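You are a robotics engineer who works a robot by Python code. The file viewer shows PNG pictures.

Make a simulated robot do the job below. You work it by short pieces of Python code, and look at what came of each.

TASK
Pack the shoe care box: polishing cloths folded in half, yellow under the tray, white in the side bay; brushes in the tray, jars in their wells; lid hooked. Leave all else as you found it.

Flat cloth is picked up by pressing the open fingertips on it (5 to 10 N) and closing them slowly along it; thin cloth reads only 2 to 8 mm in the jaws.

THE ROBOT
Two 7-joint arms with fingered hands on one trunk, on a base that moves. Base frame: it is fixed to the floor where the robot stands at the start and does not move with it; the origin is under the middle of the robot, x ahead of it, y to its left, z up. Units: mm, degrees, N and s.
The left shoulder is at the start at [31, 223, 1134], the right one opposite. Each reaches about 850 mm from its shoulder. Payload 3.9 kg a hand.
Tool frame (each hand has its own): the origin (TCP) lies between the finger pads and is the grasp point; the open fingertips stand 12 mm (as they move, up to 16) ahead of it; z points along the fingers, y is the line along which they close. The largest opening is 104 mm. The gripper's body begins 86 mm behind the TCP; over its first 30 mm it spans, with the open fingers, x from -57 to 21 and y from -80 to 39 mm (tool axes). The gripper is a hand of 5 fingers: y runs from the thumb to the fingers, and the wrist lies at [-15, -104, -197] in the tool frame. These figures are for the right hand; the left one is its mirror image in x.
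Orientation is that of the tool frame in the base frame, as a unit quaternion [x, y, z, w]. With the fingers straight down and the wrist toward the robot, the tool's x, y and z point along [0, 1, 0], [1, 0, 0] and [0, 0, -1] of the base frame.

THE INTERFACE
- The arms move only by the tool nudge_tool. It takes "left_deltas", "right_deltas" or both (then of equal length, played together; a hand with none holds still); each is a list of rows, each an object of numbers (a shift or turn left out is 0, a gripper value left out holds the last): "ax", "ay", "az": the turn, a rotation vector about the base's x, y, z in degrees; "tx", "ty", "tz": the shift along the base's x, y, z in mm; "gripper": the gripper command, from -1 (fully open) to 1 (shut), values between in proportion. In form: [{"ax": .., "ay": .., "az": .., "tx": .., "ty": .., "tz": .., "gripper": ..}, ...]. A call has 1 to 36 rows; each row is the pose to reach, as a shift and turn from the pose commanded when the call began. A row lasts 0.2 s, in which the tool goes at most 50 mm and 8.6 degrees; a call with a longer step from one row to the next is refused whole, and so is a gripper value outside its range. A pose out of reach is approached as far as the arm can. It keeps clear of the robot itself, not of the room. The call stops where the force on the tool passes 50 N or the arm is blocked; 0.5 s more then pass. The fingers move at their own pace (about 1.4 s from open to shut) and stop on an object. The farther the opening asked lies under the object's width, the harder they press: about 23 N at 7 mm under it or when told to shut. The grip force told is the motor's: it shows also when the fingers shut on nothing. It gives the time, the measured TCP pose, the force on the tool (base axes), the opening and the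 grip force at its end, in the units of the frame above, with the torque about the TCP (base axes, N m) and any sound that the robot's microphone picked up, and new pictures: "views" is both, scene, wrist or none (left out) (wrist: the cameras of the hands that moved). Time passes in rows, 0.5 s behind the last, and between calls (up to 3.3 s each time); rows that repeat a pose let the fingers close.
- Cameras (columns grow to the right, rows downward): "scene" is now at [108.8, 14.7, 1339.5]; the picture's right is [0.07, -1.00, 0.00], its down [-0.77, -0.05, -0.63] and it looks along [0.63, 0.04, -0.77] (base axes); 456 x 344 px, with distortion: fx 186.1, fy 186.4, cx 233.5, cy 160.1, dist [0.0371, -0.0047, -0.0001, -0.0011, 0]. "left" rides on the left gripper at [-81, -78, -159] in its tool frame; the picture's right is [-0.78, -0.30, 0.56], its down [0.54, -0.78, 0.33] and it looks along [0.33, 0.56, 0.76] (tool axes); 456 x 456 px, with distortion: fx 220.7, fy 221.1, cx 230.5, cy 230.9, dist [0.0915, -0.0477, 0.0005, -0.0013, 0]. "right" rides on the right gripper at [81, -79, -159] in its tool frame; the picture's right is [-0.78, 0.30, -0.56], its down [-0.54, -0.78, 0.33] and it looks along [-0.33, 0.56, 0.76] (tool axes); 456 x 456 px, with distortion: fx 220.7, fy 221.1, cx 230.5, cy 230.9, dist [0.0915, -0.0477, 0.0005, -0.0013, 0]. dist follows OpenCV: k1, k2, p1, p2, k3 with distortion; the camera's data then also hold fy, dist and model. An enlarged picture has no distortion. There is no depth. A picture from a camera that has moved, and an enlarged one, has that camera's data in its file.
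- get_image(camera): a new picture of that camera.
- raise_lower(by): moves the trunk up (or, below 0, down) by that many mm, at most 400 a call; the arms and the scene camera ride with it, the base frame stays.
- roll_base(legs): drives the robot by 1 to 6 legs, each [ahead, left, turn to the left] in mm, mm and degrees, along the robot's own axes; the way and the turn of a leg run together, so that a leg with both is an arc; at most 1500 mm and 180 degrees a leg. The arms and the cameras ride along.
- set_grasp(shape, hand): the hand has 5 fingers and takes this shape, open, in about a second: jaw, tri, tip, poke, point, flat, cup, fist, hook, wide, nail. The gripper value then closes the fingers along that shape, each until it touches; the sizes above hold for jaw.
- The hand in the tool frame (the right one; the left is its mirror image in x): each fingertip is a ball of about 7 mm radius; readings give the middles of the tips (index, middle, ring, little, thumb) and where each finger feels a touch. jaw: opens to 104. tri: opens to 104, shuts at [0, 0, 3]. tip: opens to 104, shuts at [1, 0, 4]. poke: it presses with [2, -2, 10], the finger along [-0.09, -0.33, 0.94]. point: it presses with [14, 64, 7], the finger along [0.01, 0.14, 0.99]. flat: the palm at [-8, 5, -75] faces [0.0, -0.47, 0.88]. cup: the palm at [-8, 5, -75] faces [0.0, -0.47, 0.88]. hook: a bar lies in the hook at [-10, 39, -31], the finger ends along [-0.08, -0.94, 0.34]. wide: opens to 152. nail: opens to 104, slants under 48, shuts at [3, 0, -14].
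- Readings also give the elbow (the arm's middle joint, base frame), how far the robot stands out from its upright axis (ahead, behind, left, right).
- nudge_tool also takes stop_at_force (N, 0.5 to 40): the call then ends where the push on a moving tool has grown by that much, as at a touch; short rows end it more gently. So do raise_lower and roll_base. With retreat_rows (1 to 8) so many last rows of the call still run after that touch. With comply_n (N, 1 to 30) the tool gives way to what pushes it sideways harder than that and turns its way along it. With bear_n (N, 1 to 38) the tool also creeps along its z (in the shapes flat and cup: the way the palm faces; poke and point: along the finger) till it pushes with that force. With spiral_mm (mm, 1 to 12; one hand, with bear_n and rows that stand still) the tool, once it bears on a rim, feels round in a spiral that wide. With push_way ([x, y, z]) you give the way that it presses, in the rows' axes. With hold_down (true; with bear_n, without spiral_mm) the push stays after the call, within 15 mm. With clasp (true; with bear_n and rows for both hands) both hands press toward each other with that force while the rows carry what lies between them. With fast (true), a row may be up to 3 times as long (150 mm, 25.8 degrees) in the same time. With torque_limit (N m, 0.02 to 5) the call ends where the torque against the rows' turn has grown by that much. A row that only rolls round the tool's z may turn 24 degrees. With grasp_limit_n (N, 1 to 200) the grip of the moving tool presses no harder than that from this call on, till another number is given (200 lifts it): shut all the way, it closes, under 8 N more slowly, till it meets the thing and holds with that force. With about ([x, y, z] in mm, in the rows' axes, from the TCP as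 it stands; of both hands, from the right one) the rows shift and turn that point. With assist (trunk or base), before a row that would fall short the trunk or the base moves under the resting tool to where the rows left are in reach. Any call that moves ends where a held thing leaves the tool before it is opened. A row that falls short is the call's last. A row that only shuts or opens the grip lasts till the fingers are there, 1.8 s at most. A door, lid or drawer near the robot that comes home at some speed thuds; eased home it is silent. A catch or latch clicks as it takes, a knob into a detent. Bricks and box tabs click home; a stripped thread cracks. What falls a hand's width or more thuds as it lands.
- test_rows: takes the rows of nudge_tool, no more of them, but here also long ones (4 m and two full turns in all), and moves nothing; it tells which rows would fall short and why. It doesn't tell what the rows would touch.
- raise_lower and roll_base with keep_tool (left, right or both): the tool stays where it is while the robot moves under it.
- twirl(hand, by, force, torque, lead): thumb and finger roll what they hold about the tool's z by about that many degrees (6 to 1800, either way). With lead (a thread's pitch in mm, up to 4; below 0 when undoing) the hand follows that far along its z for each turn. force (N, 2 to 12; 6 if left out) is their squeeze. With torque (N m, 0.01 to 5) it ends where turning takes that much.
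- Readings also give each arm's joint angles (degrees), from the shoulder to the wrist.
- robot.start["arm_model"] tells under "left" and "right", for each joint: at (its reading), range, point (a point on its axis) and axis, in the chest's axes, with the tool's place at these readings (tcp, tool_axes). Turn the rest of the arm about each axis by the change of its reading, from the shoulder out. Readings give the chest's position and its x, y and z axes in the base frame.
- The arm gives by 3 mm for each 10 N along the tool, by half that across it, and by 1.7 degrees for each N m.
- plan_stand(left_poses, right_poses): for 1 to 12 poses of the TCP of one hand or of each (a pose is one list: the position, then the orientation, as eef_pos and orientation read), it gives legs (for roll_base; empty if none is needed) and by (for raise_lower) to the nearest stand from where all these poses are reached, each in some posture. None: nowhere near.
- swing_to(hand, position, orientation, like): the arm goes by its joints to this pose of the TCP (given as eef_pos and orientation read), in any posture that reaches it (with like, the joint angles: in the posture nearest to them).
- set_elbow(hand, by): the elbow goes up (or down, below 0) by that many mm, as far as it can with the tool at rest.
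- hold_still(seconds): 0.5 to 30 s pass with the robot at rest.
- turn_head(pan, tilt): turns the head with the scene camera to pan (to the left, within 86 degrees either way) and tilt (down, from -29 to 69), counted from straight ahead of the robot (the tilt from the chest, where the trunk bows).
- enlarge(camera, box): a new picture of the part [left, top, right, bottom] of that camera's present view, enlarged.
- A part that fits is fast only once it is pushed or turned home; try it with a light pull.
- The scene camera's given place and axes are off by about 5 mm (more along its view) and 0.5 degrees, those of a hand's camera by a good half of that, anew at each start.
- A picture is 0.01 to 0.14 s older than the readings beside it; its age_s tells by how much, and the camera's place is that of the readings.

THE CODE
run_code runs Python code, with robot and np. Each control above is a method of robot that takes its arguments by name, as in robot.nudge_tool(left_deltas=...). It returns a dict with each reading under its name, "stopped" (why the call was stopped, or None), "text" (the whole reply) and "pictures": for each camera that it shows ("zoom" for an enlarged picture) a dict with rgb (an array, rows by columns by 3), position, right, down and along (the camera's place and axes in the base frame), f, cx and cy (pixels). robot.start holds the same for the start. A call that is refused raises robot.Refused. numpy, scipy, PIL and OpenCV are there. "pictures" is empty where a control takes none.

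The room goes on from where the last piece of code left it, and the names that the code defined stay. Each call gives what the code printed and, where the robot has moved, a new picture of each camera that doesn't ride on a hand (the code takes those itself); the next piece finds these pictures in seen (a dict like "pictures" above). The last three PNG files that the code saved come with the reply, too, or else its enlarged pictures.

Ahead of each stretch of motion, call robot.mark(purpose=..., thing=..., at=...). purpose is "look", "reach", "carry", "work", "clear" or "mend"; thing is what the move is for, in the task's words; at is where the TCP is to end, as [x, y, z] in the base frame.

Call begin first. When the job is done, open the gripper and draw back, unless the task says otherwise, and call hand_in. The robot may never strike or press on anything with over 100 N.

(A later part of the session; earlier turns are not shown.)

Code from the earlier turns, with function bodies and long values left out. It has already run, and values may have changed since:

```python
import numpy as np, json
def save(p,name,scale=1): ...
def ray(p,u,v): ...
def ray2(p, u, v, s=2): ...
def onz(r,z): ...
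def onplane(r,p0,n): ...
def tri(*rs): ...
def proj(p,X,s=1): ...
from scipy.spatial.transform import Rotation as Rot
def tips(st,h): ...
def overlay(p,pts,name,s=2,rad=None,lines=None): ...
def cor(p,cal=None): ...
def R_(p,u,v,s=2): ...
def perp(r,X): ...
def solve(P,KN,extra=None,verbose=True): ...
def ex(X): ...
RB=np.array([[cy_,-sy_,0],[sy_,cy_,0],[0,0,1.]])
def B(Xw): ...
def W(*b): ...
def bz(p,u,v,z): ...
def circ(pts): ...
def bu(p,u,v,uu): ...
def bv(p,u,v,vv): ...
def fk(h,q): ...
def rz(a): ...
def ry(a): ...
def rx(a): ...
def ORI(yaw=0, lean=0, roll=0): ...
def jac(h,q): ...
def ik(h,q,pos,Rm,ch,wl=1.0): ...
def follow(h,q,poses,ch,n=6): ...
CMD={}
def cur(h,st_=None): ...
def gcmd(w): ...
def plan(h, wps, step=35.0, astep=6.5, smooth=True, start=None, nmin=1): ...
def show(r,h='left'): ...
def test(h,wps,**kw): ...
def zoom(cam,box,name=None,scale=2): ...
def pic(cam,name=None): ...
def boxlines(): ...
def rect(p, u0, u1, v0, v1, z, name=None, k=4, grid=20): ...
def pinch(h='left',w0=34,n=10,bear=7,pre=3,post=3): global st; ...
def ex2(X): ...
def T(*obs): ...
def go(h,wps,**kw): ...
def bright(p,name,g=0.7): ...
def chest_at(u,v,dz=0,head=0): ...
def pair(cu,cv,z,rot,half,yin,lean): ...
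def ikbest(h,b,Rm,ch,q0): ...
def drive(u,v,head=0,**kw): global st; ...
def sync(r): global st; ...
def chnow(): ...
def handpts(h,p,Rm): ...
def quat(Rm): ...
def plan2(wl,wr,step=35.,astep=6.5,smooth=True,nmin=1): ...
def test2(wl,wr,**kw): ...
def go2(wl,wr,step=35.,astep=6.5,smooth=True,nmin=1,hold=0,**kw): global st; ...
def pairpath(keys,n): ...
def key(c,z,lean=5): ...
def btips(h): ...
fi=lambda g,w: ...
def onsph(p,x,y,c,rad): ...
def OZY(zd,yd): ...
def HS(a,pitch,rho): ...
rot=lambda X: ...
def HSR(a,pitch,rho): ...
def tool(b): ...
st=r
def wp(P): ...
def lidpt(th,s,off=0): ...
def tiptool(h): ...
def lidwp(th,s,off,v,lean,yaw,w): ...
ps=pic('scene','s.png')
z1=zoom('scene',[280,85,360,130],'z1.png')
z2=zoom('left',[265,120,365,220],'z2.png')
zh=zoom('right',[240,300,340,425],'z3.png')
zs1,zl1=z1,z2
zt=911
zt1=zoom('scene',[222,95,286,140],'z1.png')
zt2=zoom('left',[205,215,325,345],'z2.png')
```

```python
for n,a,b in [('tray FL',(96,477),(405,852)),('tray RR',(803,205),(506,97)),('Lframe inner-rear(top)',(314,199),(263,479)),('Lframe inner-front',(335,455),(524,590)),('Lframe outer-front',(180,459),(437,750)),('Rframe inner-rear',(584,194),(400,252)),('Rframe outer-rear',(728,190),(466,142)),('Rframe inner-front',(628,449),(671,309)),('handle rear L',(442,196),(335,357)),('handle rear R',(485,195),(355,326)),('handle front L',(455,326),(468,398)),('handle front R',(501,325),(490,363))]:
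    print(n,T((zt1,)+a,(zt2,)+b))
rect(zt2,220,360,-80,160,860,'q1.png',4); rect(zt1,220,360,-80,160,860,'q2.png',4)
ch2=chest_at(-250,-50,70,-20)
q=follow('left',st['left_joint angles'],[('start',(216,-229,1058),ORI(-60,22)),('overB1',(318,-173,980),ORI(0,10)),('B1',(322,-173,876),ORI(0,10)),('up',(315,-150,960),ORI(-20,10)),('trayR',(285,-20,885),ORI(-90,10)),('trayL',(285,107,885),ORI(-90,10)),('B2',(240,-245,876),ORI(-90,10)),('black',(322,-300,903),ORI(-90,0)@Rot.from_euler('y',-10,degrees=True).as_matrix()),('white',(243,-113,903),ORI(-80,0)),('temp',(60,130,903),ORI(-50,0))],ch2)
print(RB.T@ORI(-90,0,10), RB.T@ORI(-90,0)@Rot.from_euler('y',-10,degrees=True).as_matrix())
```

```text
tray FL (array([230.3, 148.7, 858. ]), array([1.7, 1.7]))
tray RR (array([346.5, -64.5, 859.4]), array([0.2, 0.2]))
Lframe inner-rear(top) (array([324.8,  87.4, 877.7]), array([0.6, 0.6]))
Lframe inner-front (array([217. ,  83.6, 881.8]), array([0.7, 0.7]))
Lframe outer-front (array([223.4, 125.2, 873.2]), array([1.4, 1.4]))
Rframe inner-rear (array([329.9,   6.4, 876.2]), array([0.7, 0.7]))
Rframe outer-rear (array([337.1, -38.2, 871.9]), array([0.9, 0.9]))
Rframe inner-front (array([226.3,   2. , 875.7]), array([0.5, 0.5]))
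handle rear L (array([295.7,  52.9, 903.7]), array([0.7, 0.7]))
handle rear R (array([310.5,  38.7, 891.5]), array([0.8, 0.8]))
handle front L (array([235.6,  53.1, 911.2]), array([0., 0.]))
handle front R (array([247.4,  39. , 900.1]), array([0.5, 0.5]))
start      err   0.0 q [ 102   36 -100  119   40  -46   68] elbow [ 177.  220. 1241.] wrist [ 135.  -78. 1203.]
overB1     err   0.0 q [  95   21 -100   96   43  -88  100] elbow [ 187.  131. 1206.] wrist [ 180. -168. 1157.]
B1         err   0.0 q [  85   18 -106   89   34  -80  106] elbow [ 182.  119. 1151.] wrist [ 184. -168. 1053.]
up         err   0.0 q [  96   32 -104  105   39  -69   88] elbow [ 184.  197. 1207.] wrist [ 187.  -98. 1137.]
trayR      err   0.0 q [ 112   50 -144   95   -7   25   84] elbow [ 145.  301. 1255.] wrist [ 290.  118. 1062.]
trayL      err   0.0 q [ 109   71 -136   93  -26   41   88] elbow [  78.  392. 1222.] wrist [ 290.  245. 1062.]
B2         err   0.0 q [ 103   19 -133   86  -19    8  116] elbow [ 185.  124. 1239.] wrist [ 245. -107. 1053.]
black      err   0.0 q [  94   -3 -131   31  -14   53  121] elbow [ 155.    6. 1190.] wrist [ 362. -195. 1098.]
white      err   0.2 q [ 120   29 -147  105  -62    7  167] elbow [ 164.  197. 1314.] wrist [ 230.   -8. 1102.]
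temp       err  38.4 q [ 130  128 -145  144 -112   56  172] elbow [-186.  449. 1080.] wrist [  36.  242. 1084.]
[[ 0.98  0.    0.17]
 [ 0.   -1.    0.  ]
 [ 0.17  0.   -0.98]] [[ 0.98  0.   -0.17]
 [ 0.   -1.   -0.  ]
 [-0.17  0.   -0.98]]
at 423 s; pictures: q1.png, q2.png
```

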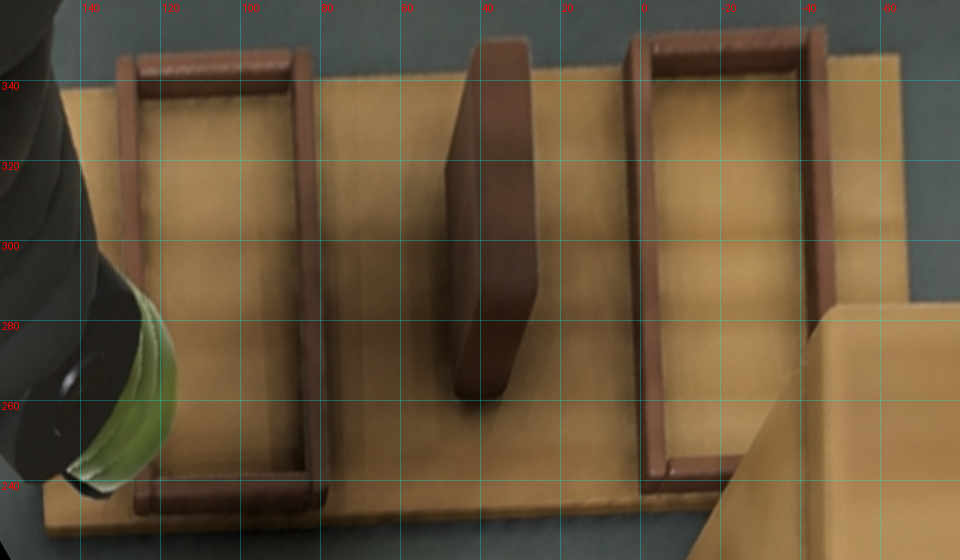

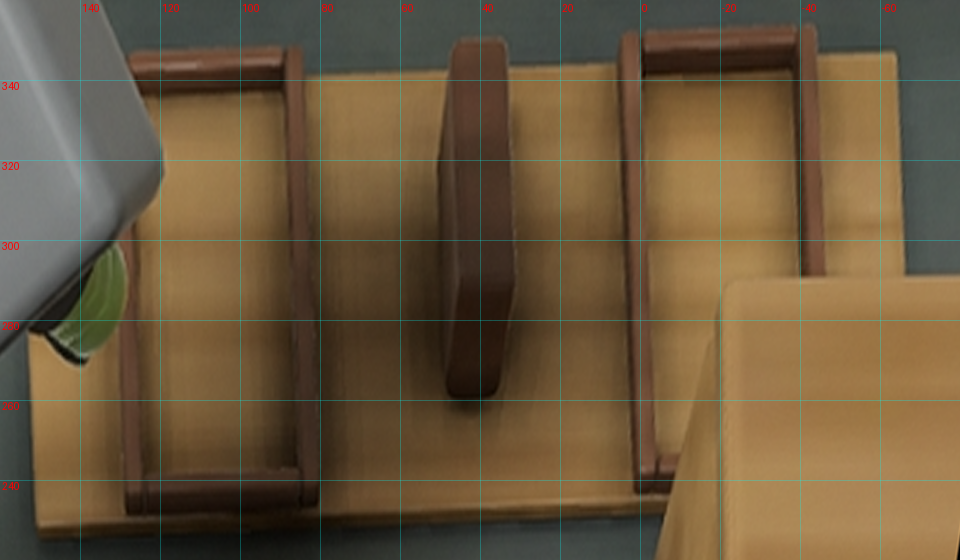

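```python
w=[((-40,-122,940),ORI(20,62),None),((-170,-150,950),ORI(15,62),None)]
t=test('right',w)
follow('right',st['right_joint angles'],[('a',x[0],x[1]) for x in w],chnow());
if 'every row' in t['text']:
    robot.mark(purpose='clear',thing='lid of the shoe care box',at=[float(x) for x in W(w[-1][0])])
    r=go('right',w)
    print(r['stands out'])
```

```text
5 rows: ['every row is in reach', 'right fingertips at the last pose, as now bent (base frame): [[279.0, 130.0, 964.0], [285.0, 114.0, 964.0], [288.0, 97.0, 967.0], [284.0, 80.0, 975.0], [262.0, 117.0, 929.0]]']
a          err   0.0 q [  59   79 -126  128  -90  -71  139] elbow [-303. -429. 1149.] wrist [-240. -221.  938.]
a          err   0.0 q [  42   87 -135  134 -108  -89  134] elbow [-355. -438. 1169.] wrist [-378. -231.  948.]
right B [-172.5 -148.   947.2] z [ 0.85  0.23 -0.47] y [0.46 0.12 0.88] F [ 0.1 -0.4  0. ] w 27.1 gf 0.0 elbow [-354. -428. 1165.] q [  36   86 -130  134 -109  -90  133] stop: None
    right joints allow a turn about the tool's z of: [50.0, -100.0]
[563.0, 356.0, 467.0, 619.0]
at 425 s; pictures: scene
```

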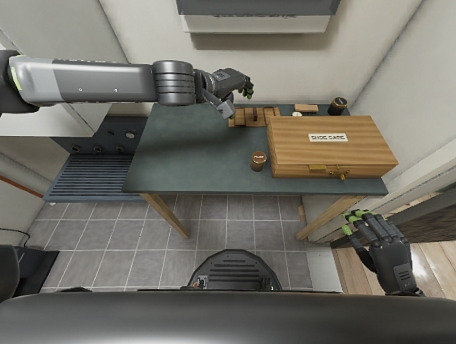

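```python
robot.mark(purpose='reach',thing='brush behind the box',at=[float(x) for x in W(322,-173,876)])
drive(-250,-50,-20)
print(st['text'][:300])
pl_=pic('left','l.png'); ps=pic('scene','s.png')
```

```text
base [-256.77  -51.31    0.  ] -20.15
left B [ 211.9 -229.5 1058.9] z [ 0.19 -0.33 -0.93] y [ 0.46 -0.81  0.38] F [-1.  -0.   0.1] w 60.1 gf 0.1 elbow [ 154.  225. 1249.] q [ 100   36 -102  114   42  -40   65] stop: None
right B [-150.4 -372.8  948.3] z [ 0.88 -0.08 -0.47] y [ 0.47 -0.04  0.88] F [0.3 0.9 0.9] w 27.1 gf 0.0 elbow [-419. -572. 1163.] q [  36   86 -130  134 -109  -90  133] stop: None
time: 427.0
left_eef_pos: [658.2, 77.0, 1058.9]
left_orientation: [0.935, 0.297, 0.059, 0.182]
left_contact_force: [-1.0, -0.1, 0.1]
left_ft_torque: [0.04, -0.02, 0.02]
left_grip_width: 60.1
left_grasp_force: 0.1
left_shape: jaw
left_fingertips: [[-5.7, 36.8, 3.8], [10.8, 36.9, 3.7], [27.0, 37.6, 0.
at 427 s; pictures: scene, l.png, s.png
```

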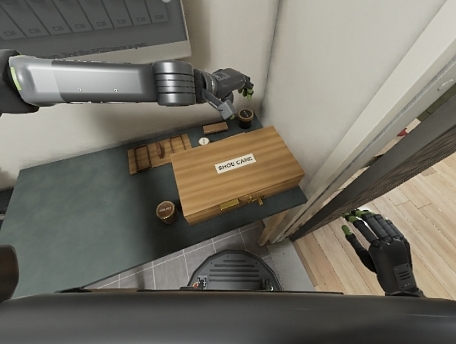

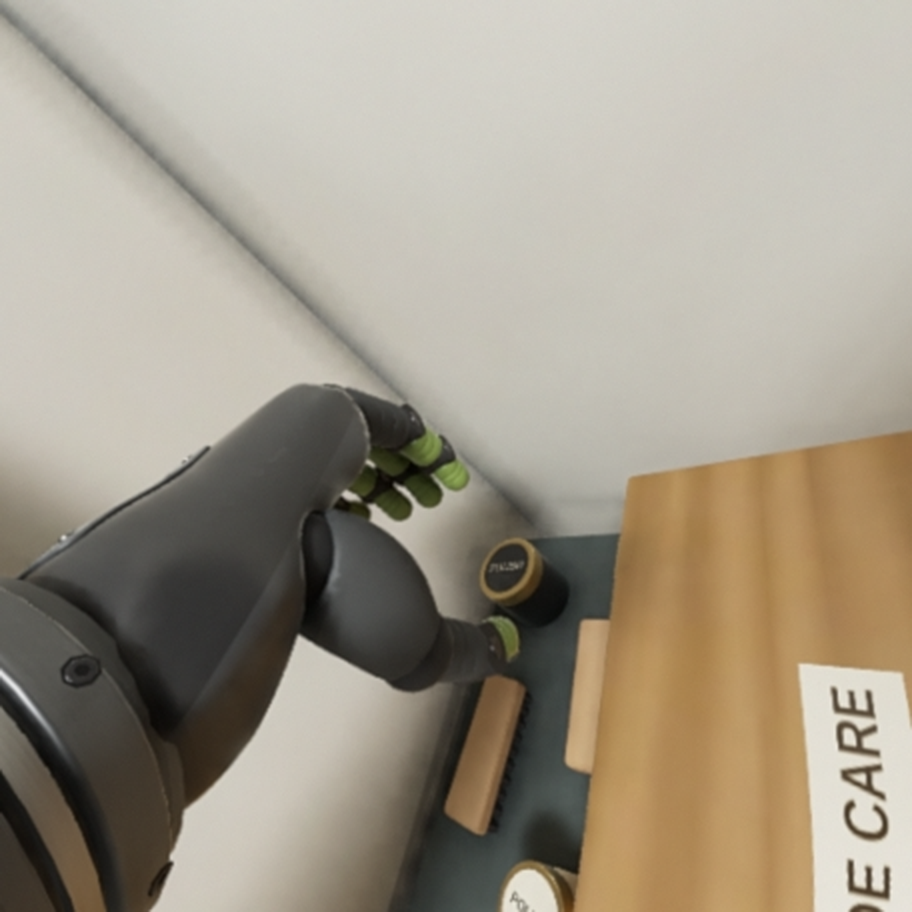

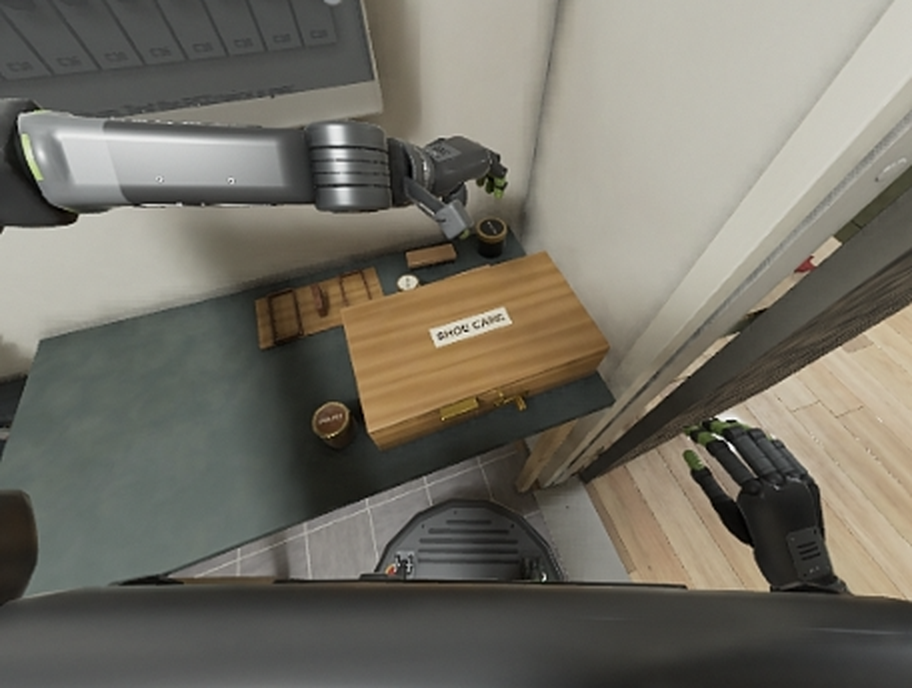

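```python
za=zoom('left',[190,262,380,452],'z1.png'); zs=zoom('scene',[120,100,270,190],'z2.png')
rect(za,190,390,-340,-80,881,'q1.png',4)
```

```text
at 427 s; pictures: z1.png, z2.png, q1.png
```

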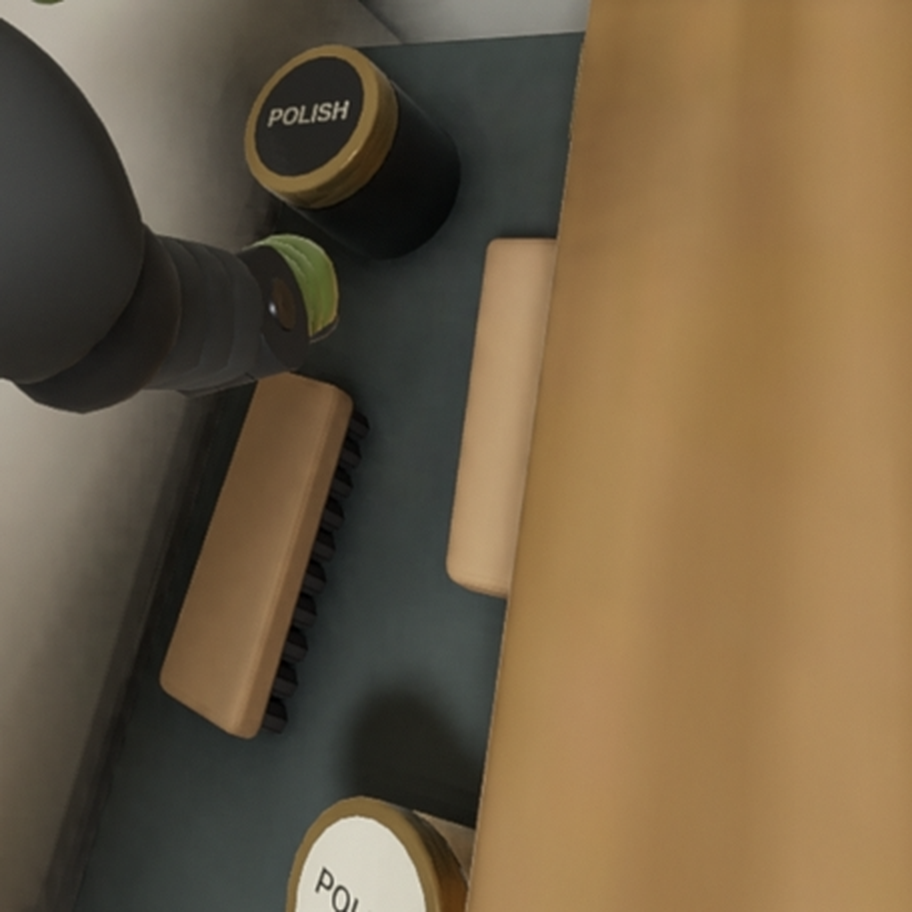

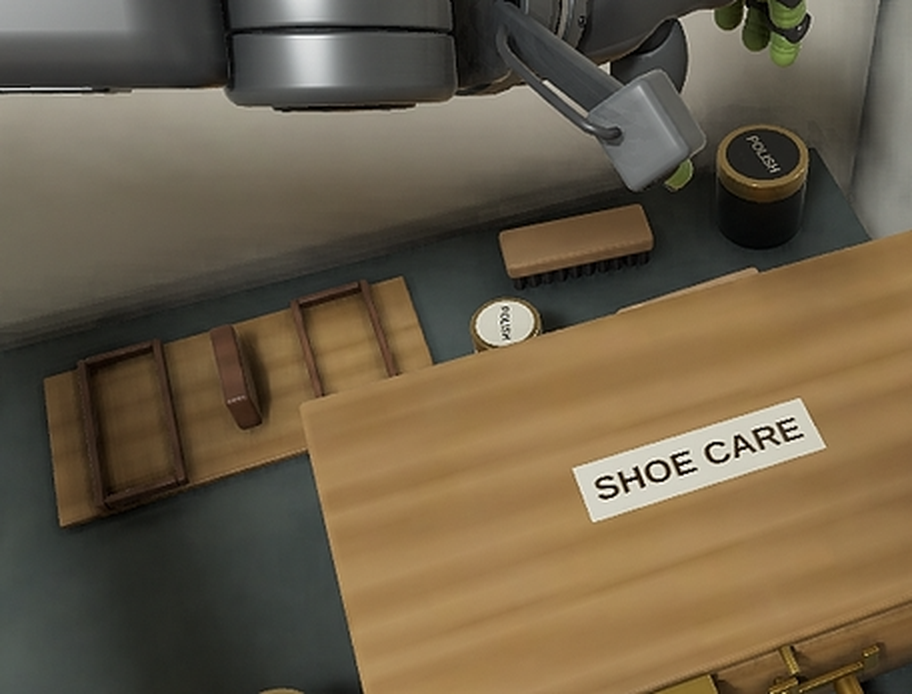

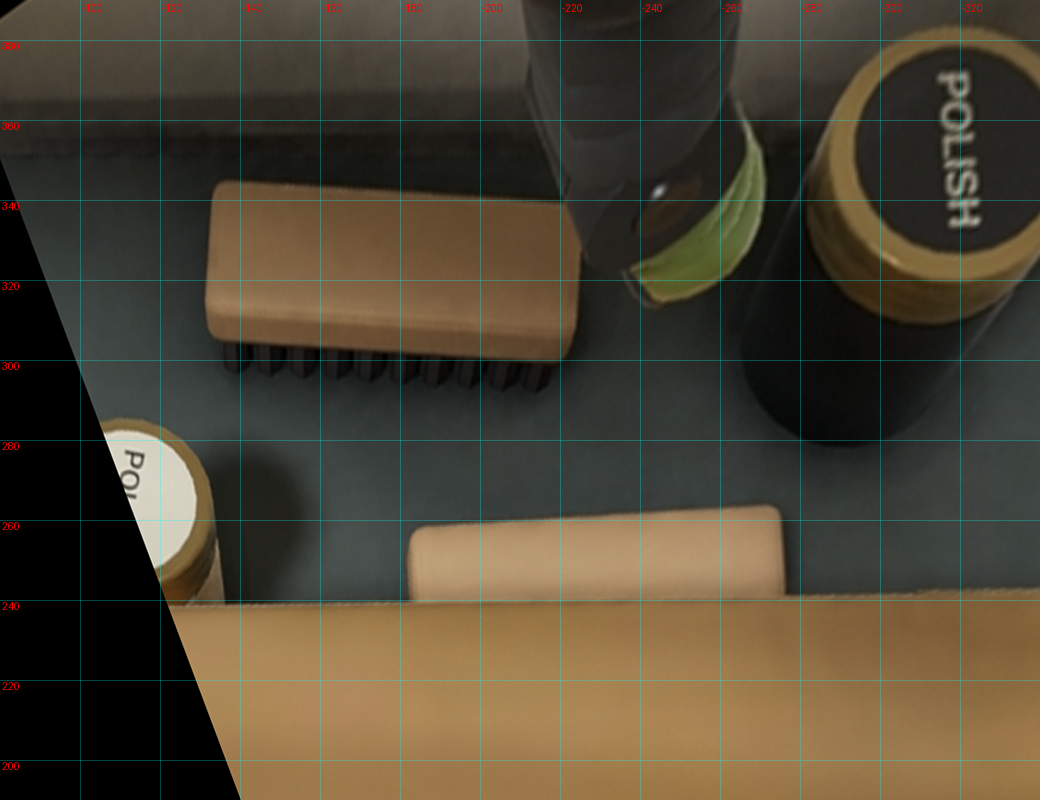

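```python
print('RL',T((zs1,172,309),(zl1,166,742),(za,162,683),(zs,500,234)))
print('FL',T((zs1,178,366),(zl1,262,752),(za,237,729),(zs,508,264)))
print('RR',T((zs1,424,321),(zl1,343,483),(zs,640,206)))
print('FR',T((zs1,438,376),(zl1,440,479),(za,338,390),(zs,653,235)))
print('black P',T((zs1,675,250),(zl1,421,192),(za,275,118),(zs,754,141)),'H',T((zs1,708,305),(zl1,531,157),(za,341,111),(zs,773,168)))
print('white P',T((zs1,200,410),(zl1,363,697),(za,325,880),(zs,502,310)))
print('B2',T((za,450,572),(zs,617,314)),T((za,490,241),(zs,757,268)))
for n,a,b,c in [('tray FL',(96,477),(405,852),(60,524)),('tray RR',(803,205),(506,97),(403,277)),('L in-rear',(314,199),(263,479),(156,341)),('L in-front',(335,455),(524,590),(183,480)),('L out-front',(180,459),(437,750),(101,504)),('R in-rear',(584,194),(400,252),(293,303)),('R out-rear',(728,190),(466,142),(366,282)),('h rear L',(442,196),(335,357),(211,330)),('h rear R',(485,195),(355,326),(231,325)),('h front L',(455,326),(468,398),(226,402)),('h front R',(501,325),(490,363),(247,397))]:
    print(n,T((zt1,)+a,(zt2,)+b,(zs,)+c))
print('box rear edge',bz(za,590,5,940),bz(za,468,905,940),bz(zs,302,406,940),bz(zs,905,233,940))
```

```text
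RL (array([ 347.4, -132.9,  875.6]), array([1.1, 1.2, 1.2, 1.2]))
FL (array([ 317.8, -131.2,  874.3]), array([1.7, 3.2, 1.2, 3.1]))
RR (array([ 338.6, -222.7,  878.7]), array([0.3, 0.4, 0.5]))
FR (array([ 311.5, -223.3,  875.8]), array([1.2, 1. , 1.3, 1.5]))
black P (array([ 339.8, -301.3,  909.6]), array([0.7, 0.3, 0.9, 1. ])) H (array([ 308.2, -302.3,  911.6]), array([0.6, 1.8, 1.1, 1.1]))
white P (array([ 256.1, -116.3,  908.8]), array([0.2, 0.8, 1.7, 2.3]))
B2 (array([ 267.5, -185. ,  864.3]), array([1., 1.])) (array([ 269.7, -278. ,  870.2]), array([0.4, 0.4]))
tray FL (array([231.1, 148.9, 858. ]), array([1.6, 2.1, 1.4]))
tray RR (array([349.5, -65.7, 857. ]), array([0.4, 0.4, 0.3]))
L in-rear (array([341.2,  85.9, 864.4]), array([0.6, 1. , 0.5]))
L in-front (array([233.8,  81.3, 864.2]), array([1.4, 1.4, 0.7]))
L out-front (array([233. , 125.2, 863.5]), array([1.5, 1.7, 1.1]))
R in-rear (array([342.2,   3. , 866.1]), array([1.2, 1.2, 0.4]))
R out-rear (array([348.1, -42.4, 862.8]), array([1.6, 1.2, 0.6]))
h rear L (array([318.2,  48.9, 885.4]), array([1.4, 1.6, 0.8]))
h rear R (array([318.4,  37.2, 885.4]), array([0.7, 1.2, 0.6]))
h front L (array([261.4,  47.3, 887. ]), array([2.2, 1.8, 0.7]))
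h front R (array([260.9,  35.5, 887.5]), array([1.3, 1.1, 0.4]))
box rear edge [ 208.51 -318.36  940.  ] [ 205.37 -129.76  940.  ] [201.52  -0.65 940.  ] [ 207.77 -338.6   940.  ]
at 427 s; pictures: none, as the robot has not moved
```

```python
RB1=ORI(-3.8,5)
w=[((275,-205,1010),ORI(-30,12),gcmd(54)),((320,-186,925),RB1,gcmd(48))]
t=test('left',w+[((323.5,-186,875),RB1,gcmd(48))])
if 'every row' in t['text']:
    r=go('left',w)
    print(btips('left'))
pl_=pic('left','l.png'); za=zoom('left',[170,200,380,410],'z1.png'); rect(za,190,390,-340,-80,877,'q1.png',4)
```

```text
11 rows: ['every row is in reach', 'left fingertips at the last pose, as now bent (base frame): [[803.0, 126.0, 874.0], [802.0, 143.0, 874.0], [801.0, 159.0, 878.0], [803.0, 175.0, 890.0], [728.0, 129.0, 868.0]]']
left B [ 319.7 -186.7  926.3] z [ 0.09 -0.   -1.  ] y [ 0.99 -0.06  0.09] F [0.1 0.3 0.2] w 47.9 gf 0.1 elbow [ 162.  129. 1187.] q [  89   19 -103   85   45  -75   95] stop: None
    left joints allow a turn about the tool's z of: [60.0, -80.0]
[[ 350. -194.  926.]
 [ 352. -178.  925.]
 [ 354. -162.  929.]
 [ 355. -145.  941.]
 [ 289. -184.  920.]]
at 430 s; pictures: scene, l.png, z1.png, q1.png
```

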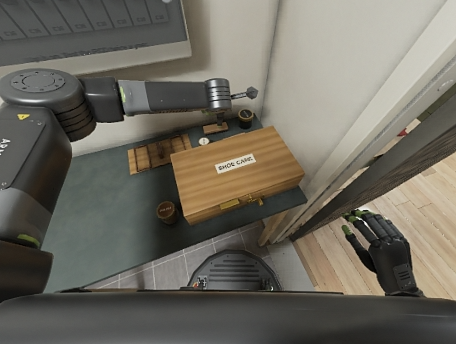

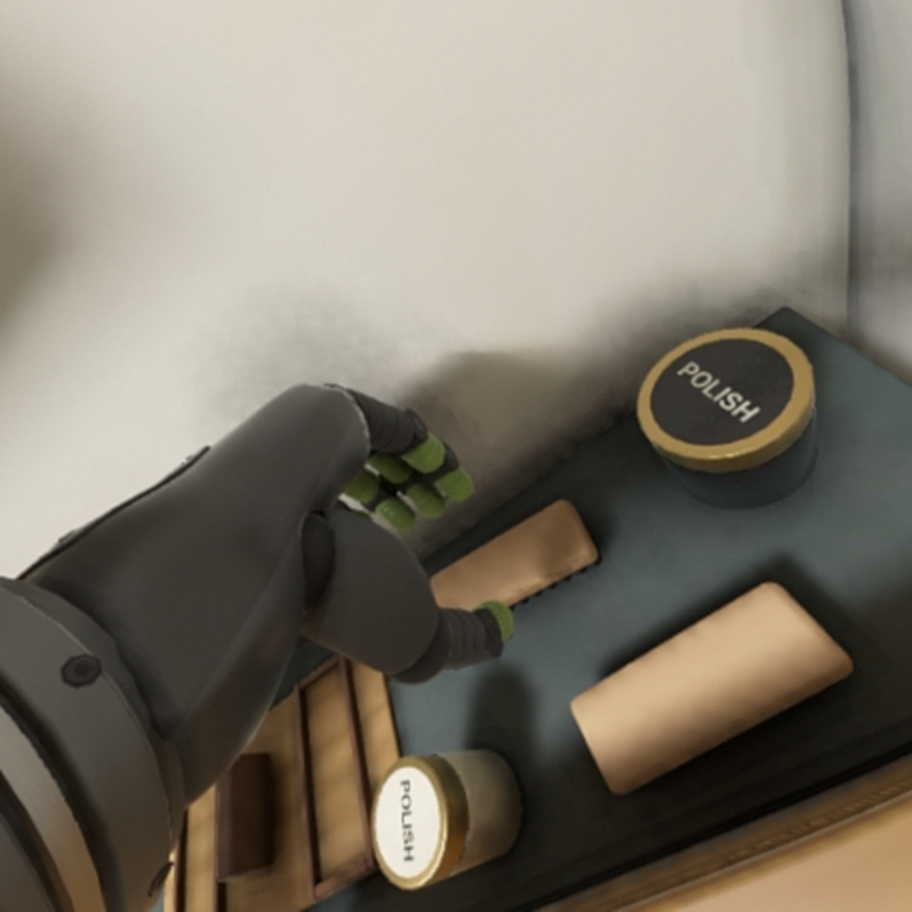

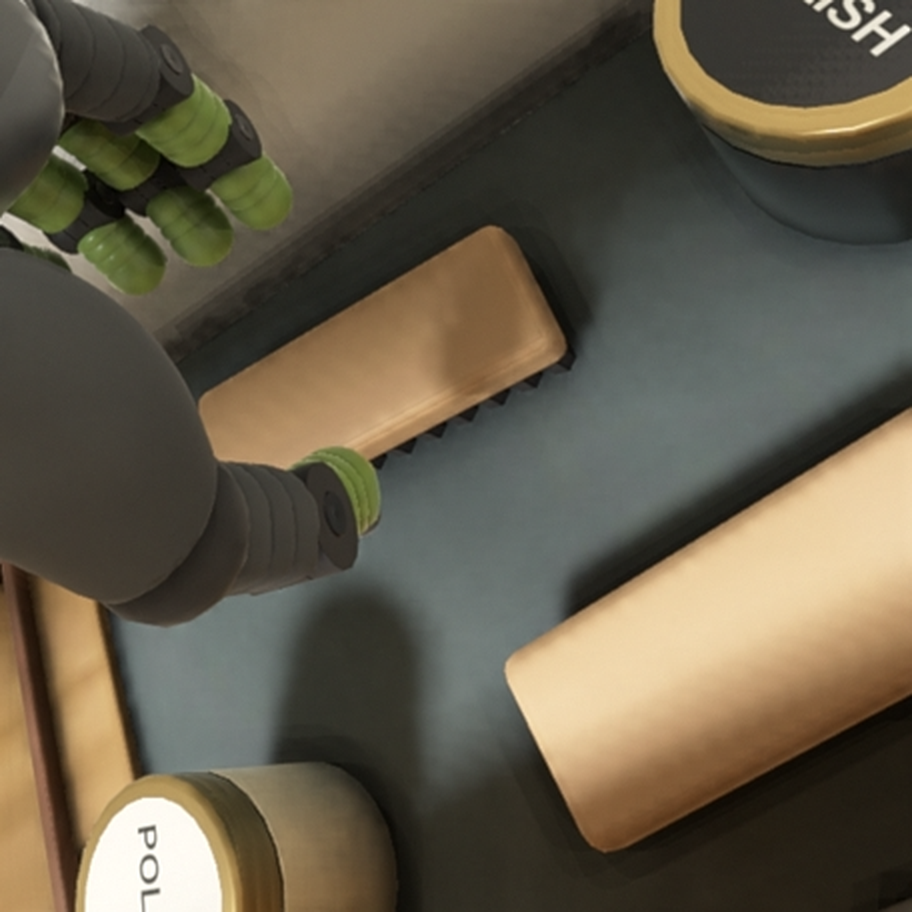

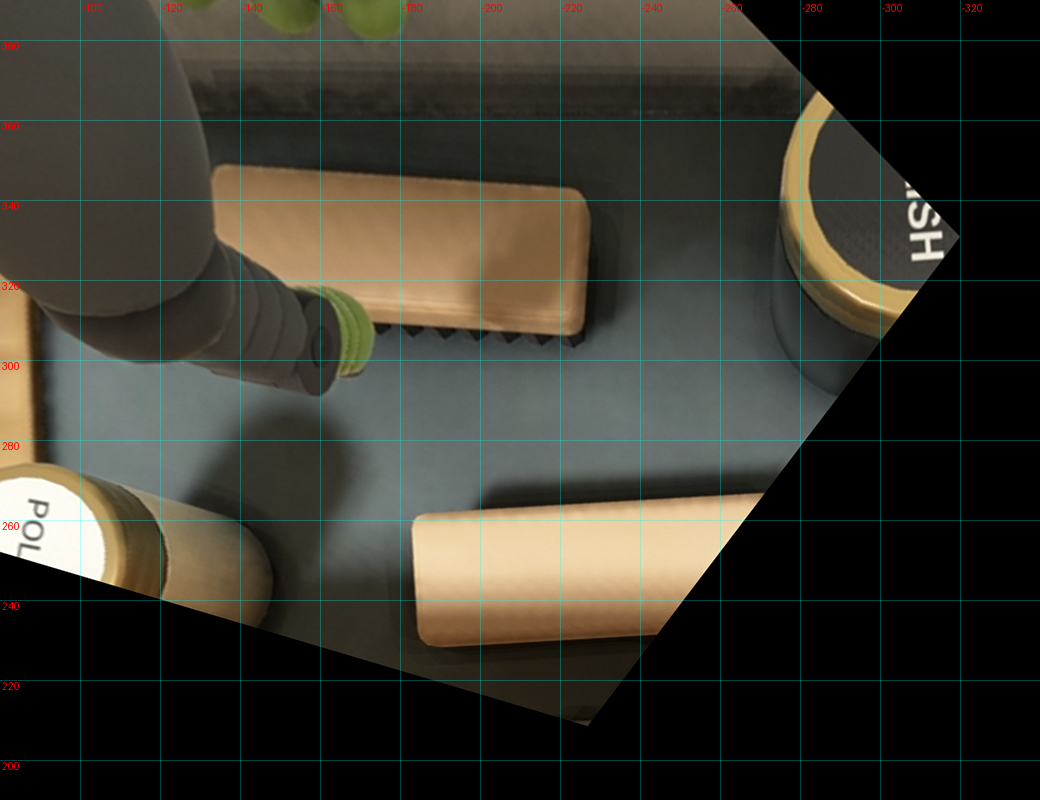

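```python
zb2=zoom('left',[270,150,450,410],'z2.png'); rect(zb2,190,390,-360,-150,877,'q2.png',4)
w=[((327,-187.5,900),RB1,gcmd(47)),((327,-187.5,876),RB1,gcmd(47))]
r=go('left',w,step=14)
print(btips('left'))
if np.linalg.norm(r['left_contact_force'])<2.5:
    r=go('left',[((327.5,-187.5,876),RB1,1.0)],nmin=1,hold=1,grasp_limit_n=12)
    print(btips('left'))
za=zoom('left',[170,200,330,360],'z1.png')
```

```text
left B [ 329.  -187.3  881.4] z [ 0.1  -0.01 -1.  ] y [ 0.99 -0.07  0.1 ] F [ 0.4  0.2 10.8] w 47.9 gf 0.0 elbow [ 162.  119. 1162.] q [  84   17 -106   80   41  -70   96] stop: None
    left_touch: [[-6.1, 26.1, 8.0], [10.8, 26.6, 7.9], -, -, -]
    left joints allow a turn about the tool's z of: [50.0, -70.0]
[[ 359. -195.  881.]
 [ 359. -178.  882.]
 [ 361. -163.  883.]
 [ 364. -147.  896.]
 [ 298. -184.  875.]]
at 431 s; pictures: scene, z2.png, q2.png, z1.png
```

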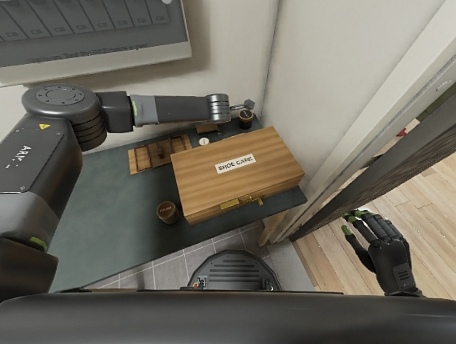

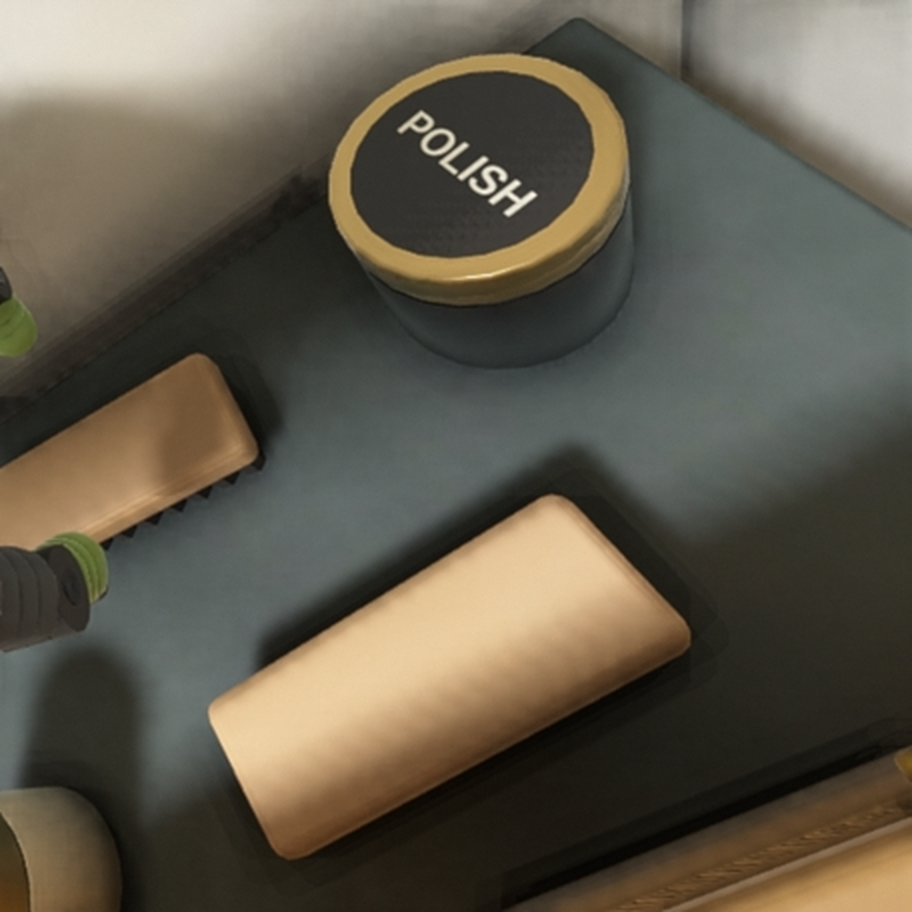

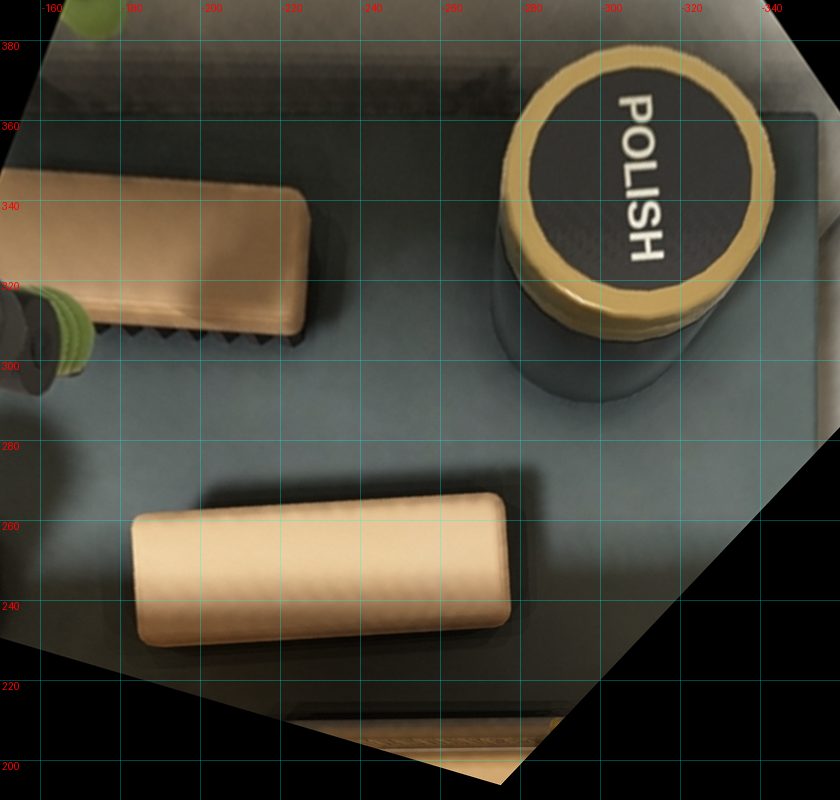

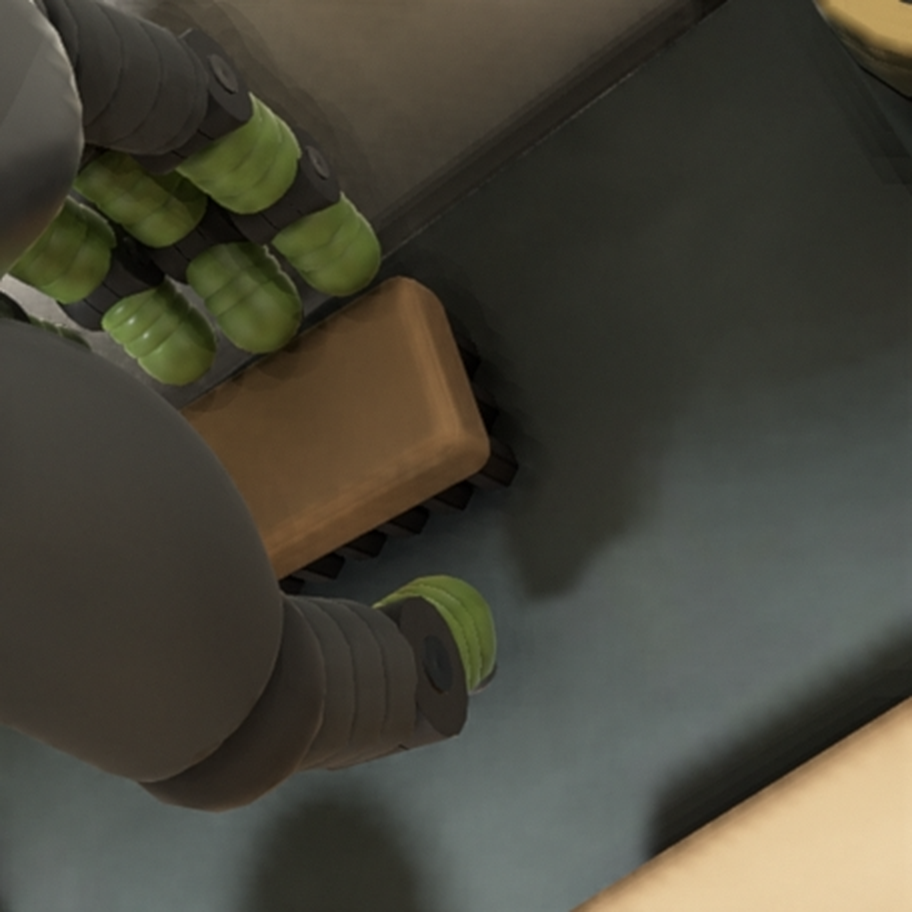

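```python
overlay(za,[W(b) for b in btips('left')],'o1.png',rad=7.3)
rect(za,280,390,-240,-130,877,'q1.png',6)
pL,RL=cur('left',st)
print('cam in tool',RL.T@(np.array(za['position'])-pL))
zs=zoom('scene',[190,105,250,150],'z2.png')
```

```text
cam in tool [ -80.24  -77.23 -160.21]
at 431 s; pictures: o1.png, q1.png, z2.png
```

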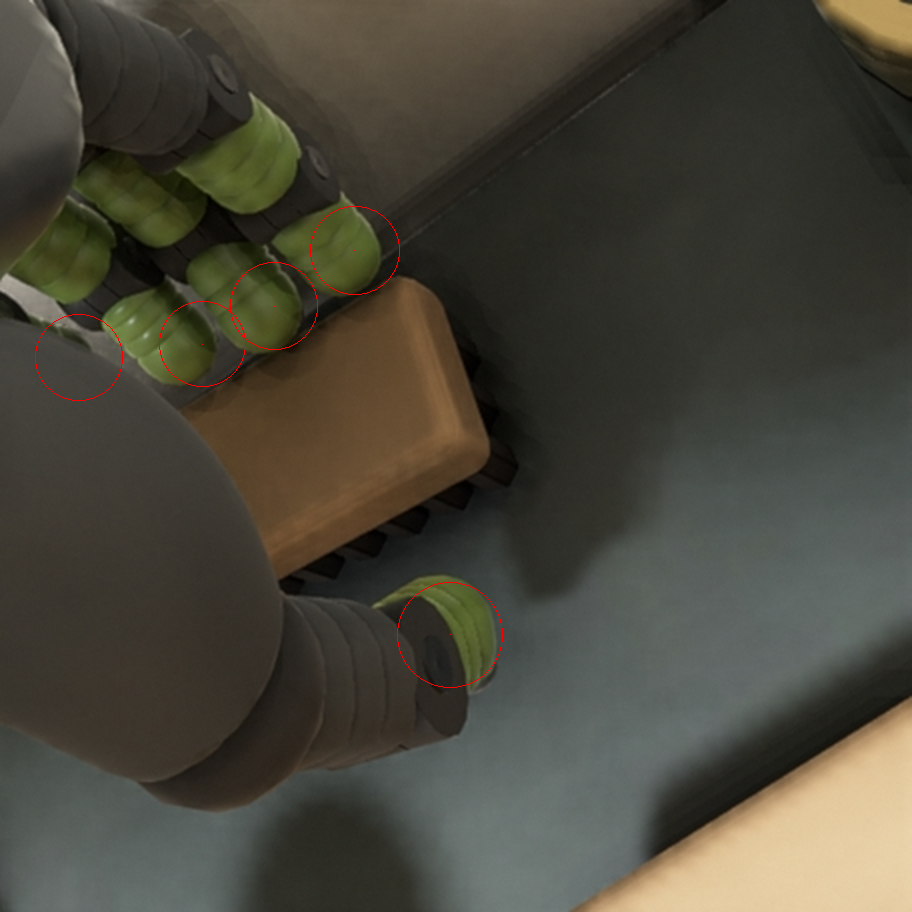

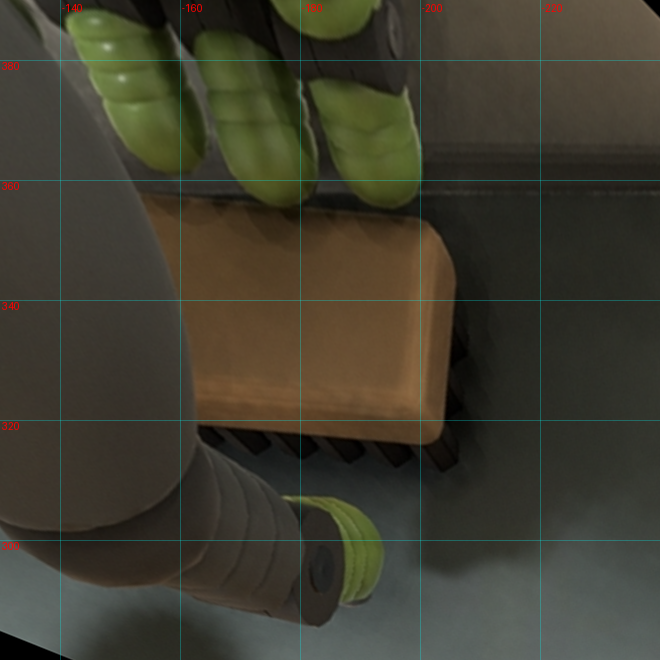

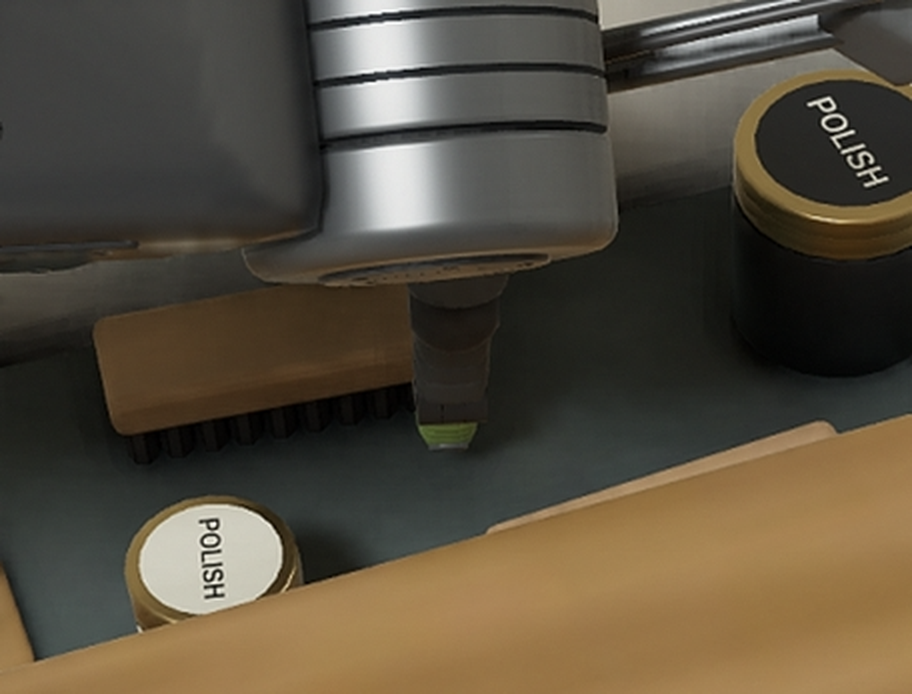

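```python
print('scene RL',bz(zs,97,322,877),'FL top',bz(zs,106,400,877),'FL low',bz(zs,116,433,866),'front low right',bz(zs,410,383,866),'bristle',bz(zs,145,463,850),bz(zs,385,416,850))
print('hand RR',bz(za,415,280,877),'FR top',bz(za,452,440,877),'FR low',bz(za,485,465,866),'front low',bz(za,277,577,866),'bristle',bz(za,512,485,850),bz(za,325,578,850))
print('white jar',circ([bz(zs,x,y,910) for x,y in [(125,570),(150,518),(215,494),(275,520),(296,560)]]))
print(st['text'])
```

```text
scene RL [ 360.32 -108.39  877.  ] FL top [ 332.82 -104.19  877.  ] FL low [ 331.39 -104.67  866.  ] front low right [ 322.72 -180.81  866.  ] bristle [ 333.64 -110.41  850.  ] [ 328.41 -174.41  850.  ]
hand RR [ 350.21 -203.57  877.  ] FR top [ 322.34 -198.63  877.  ] FR low [ 321.96 -197.61  866.  ] front low [ 325.98 -156.12  866.  ] bristle [ 324.93 -194.44  850.  ] [ 329.64 -155.45  850.  ]
white jar (array([ 244.83, -112.62]), np.float64(38.608856208578835), np.float64(0.8710700347706783))
time: 430.8
left_eef_pos: [770.7, 130.3, 881.4]
left_orientation: [0.697, 0.716, 0.035, 0.035]
left_contact_force: [0.4, 0.2, 10.8]
left_ft_torque: [0.14, -0.31, 0.03]
left_grip_width: 47.9
left_grasp_force: 0.0
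left_shape: jaw
left_fingertips: [[-5.2, 30.5, 3.2], [11.7, 29.3, 2.3], [26.7, 30.4, 0.9], [42.4, 33.0, -11.8], [1.0, -31.8, 3.4]]
left_touch: [[-6.1, 26.1, 8.0], [10.8, 26.6, 7.9], -, -, -]
left_joint angles: [84.2, 17.2, -105.5, 79.8, 41.1, -70.0, 96.0]
left_elbow: [574.9, 419.4, 1161.5]
right_eef_pos: [310.1, -100.7, 946.8]
right_orientation: [0.605, 0.609, 0.363, 0.363]
right_contact_force: [0.5, -0.5, 0.1]
right_ft_torque: [0.04, -0.01, -0.04]
right_grip_width: 27.1
right_grasp_force: 0.0
right_shape: jaw
right_fingertips: [[5.9, 19.7, 3.2], [-11.6, 20.5, 4.2], [-28.8, 20.8, -0.1], [-43.2, 23.1, -12.0], [0.3, -21.3, 2.5]]
right_joint angles: [35.7, 85.7, -129.7, 133.8, -108.5, -90.3, 132.8]
right_elbow: [64.7, -325.6, 1163.1]
left joints allow a turn about the tool's z of: [50.0, -70.0]
trunk travel left (down, up): [-320.0, 72.0]
robot x, y, heading: [174.5, 209.0, -14.6]
stands out: [656.0, 355.0, 375.0, 619.0]
chest position: [150.8, 218.5, 1208.9]
chest axes: [[0.9671, -0.2537, -0.0184], [0.2538, 0.9673, 0.0008], [0.0176, -0.0054, 0.9998]]
head pan, tilt: [0.0, 54.9]
at 431 s; pictures: none, as the robot has not moved
```

```python
robot.mark(purpose='mend',thing='brush behind the box',at=[float(x) for x in W(331,-160.5,874.5)])
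g47=CMD['left'][2]
w=[((329,-187,893),ORI(-4,8),g47),((334,-168,892),ORI(-5.8,11),g47),((337,-161,887),ORI(-5.8,12),g47)]
r=go('left',w,step=9,astep=3,hold=1); print(btips('left'))
za=zoom('left',[170,200,330,360],'z1.png'); rect(za,280,390,-220,-100,877,'q1.png',6)
```

```text
left B [ 336.3 -161.5  886.7] z [ 0.21 -0.03 -0.98] y [ 0.97 -0.1   0.21] F [-2.8 -0.5  0.1] w 47.2 gf 0.0 elbow [ 163.  150. 1166.] q [  85   22 -108   88   32  -70  101] stop: None
    left_touch: [-, [12.0, 62.3, -32.4], -, -, -]
    left joints allow a turn about the tool's z of: [60.0, -100.0]
[[ 366. -170.  890.]
 [ 367. -153.  889.]
 [ 369. -138.  892.]
 [ 370. -122.  905.]
 [ 306. -157.  877.]]
at 432 s; pictures: scene, z1.png, q1.png
```

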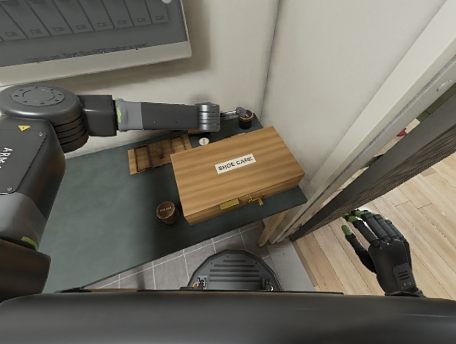

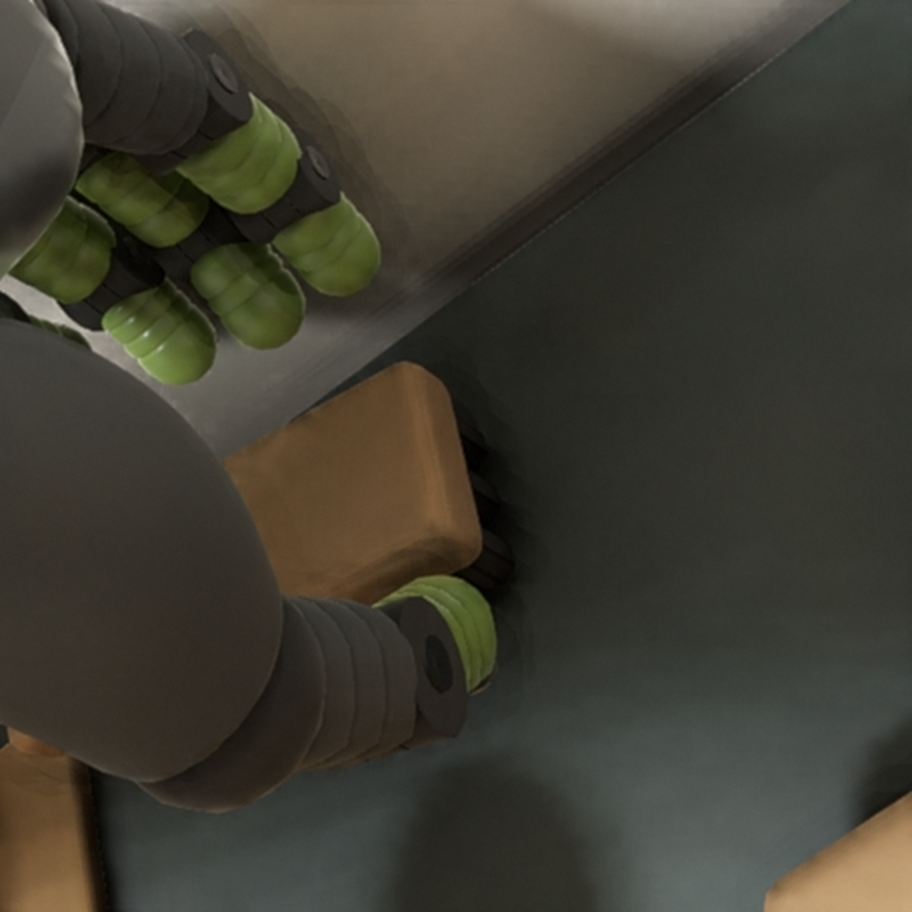

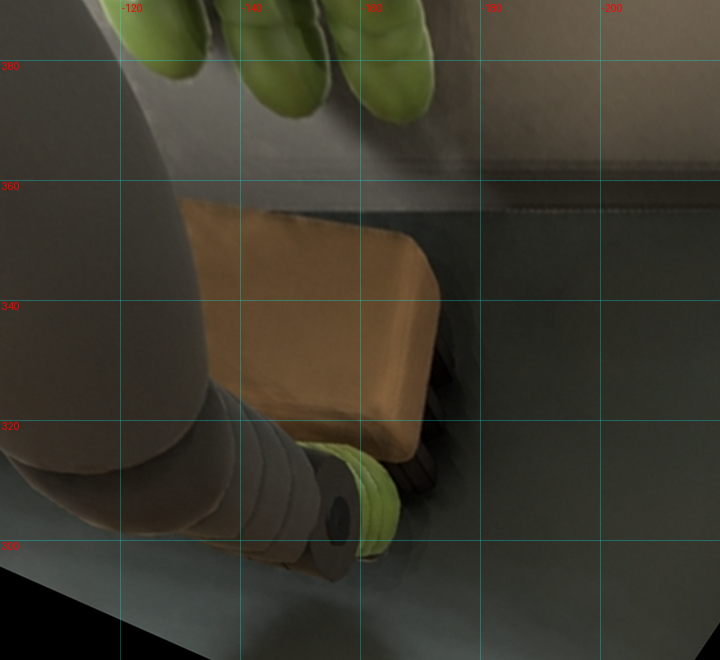

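```python
pl_=pic('left','l.png'); za2=zoom('left',[170,200,330,360],'z1.png'); zs=zoom('scene',[170,105,250,165],'z2.png')
print(B(za['position']),B(za2['position']))
```

```text
[ 219.57 -229.11 1026.3 ] [ 219.57 -229.11 1026.3 ]
at 432 s; pictures: l.png, z1.png, z2.png
```

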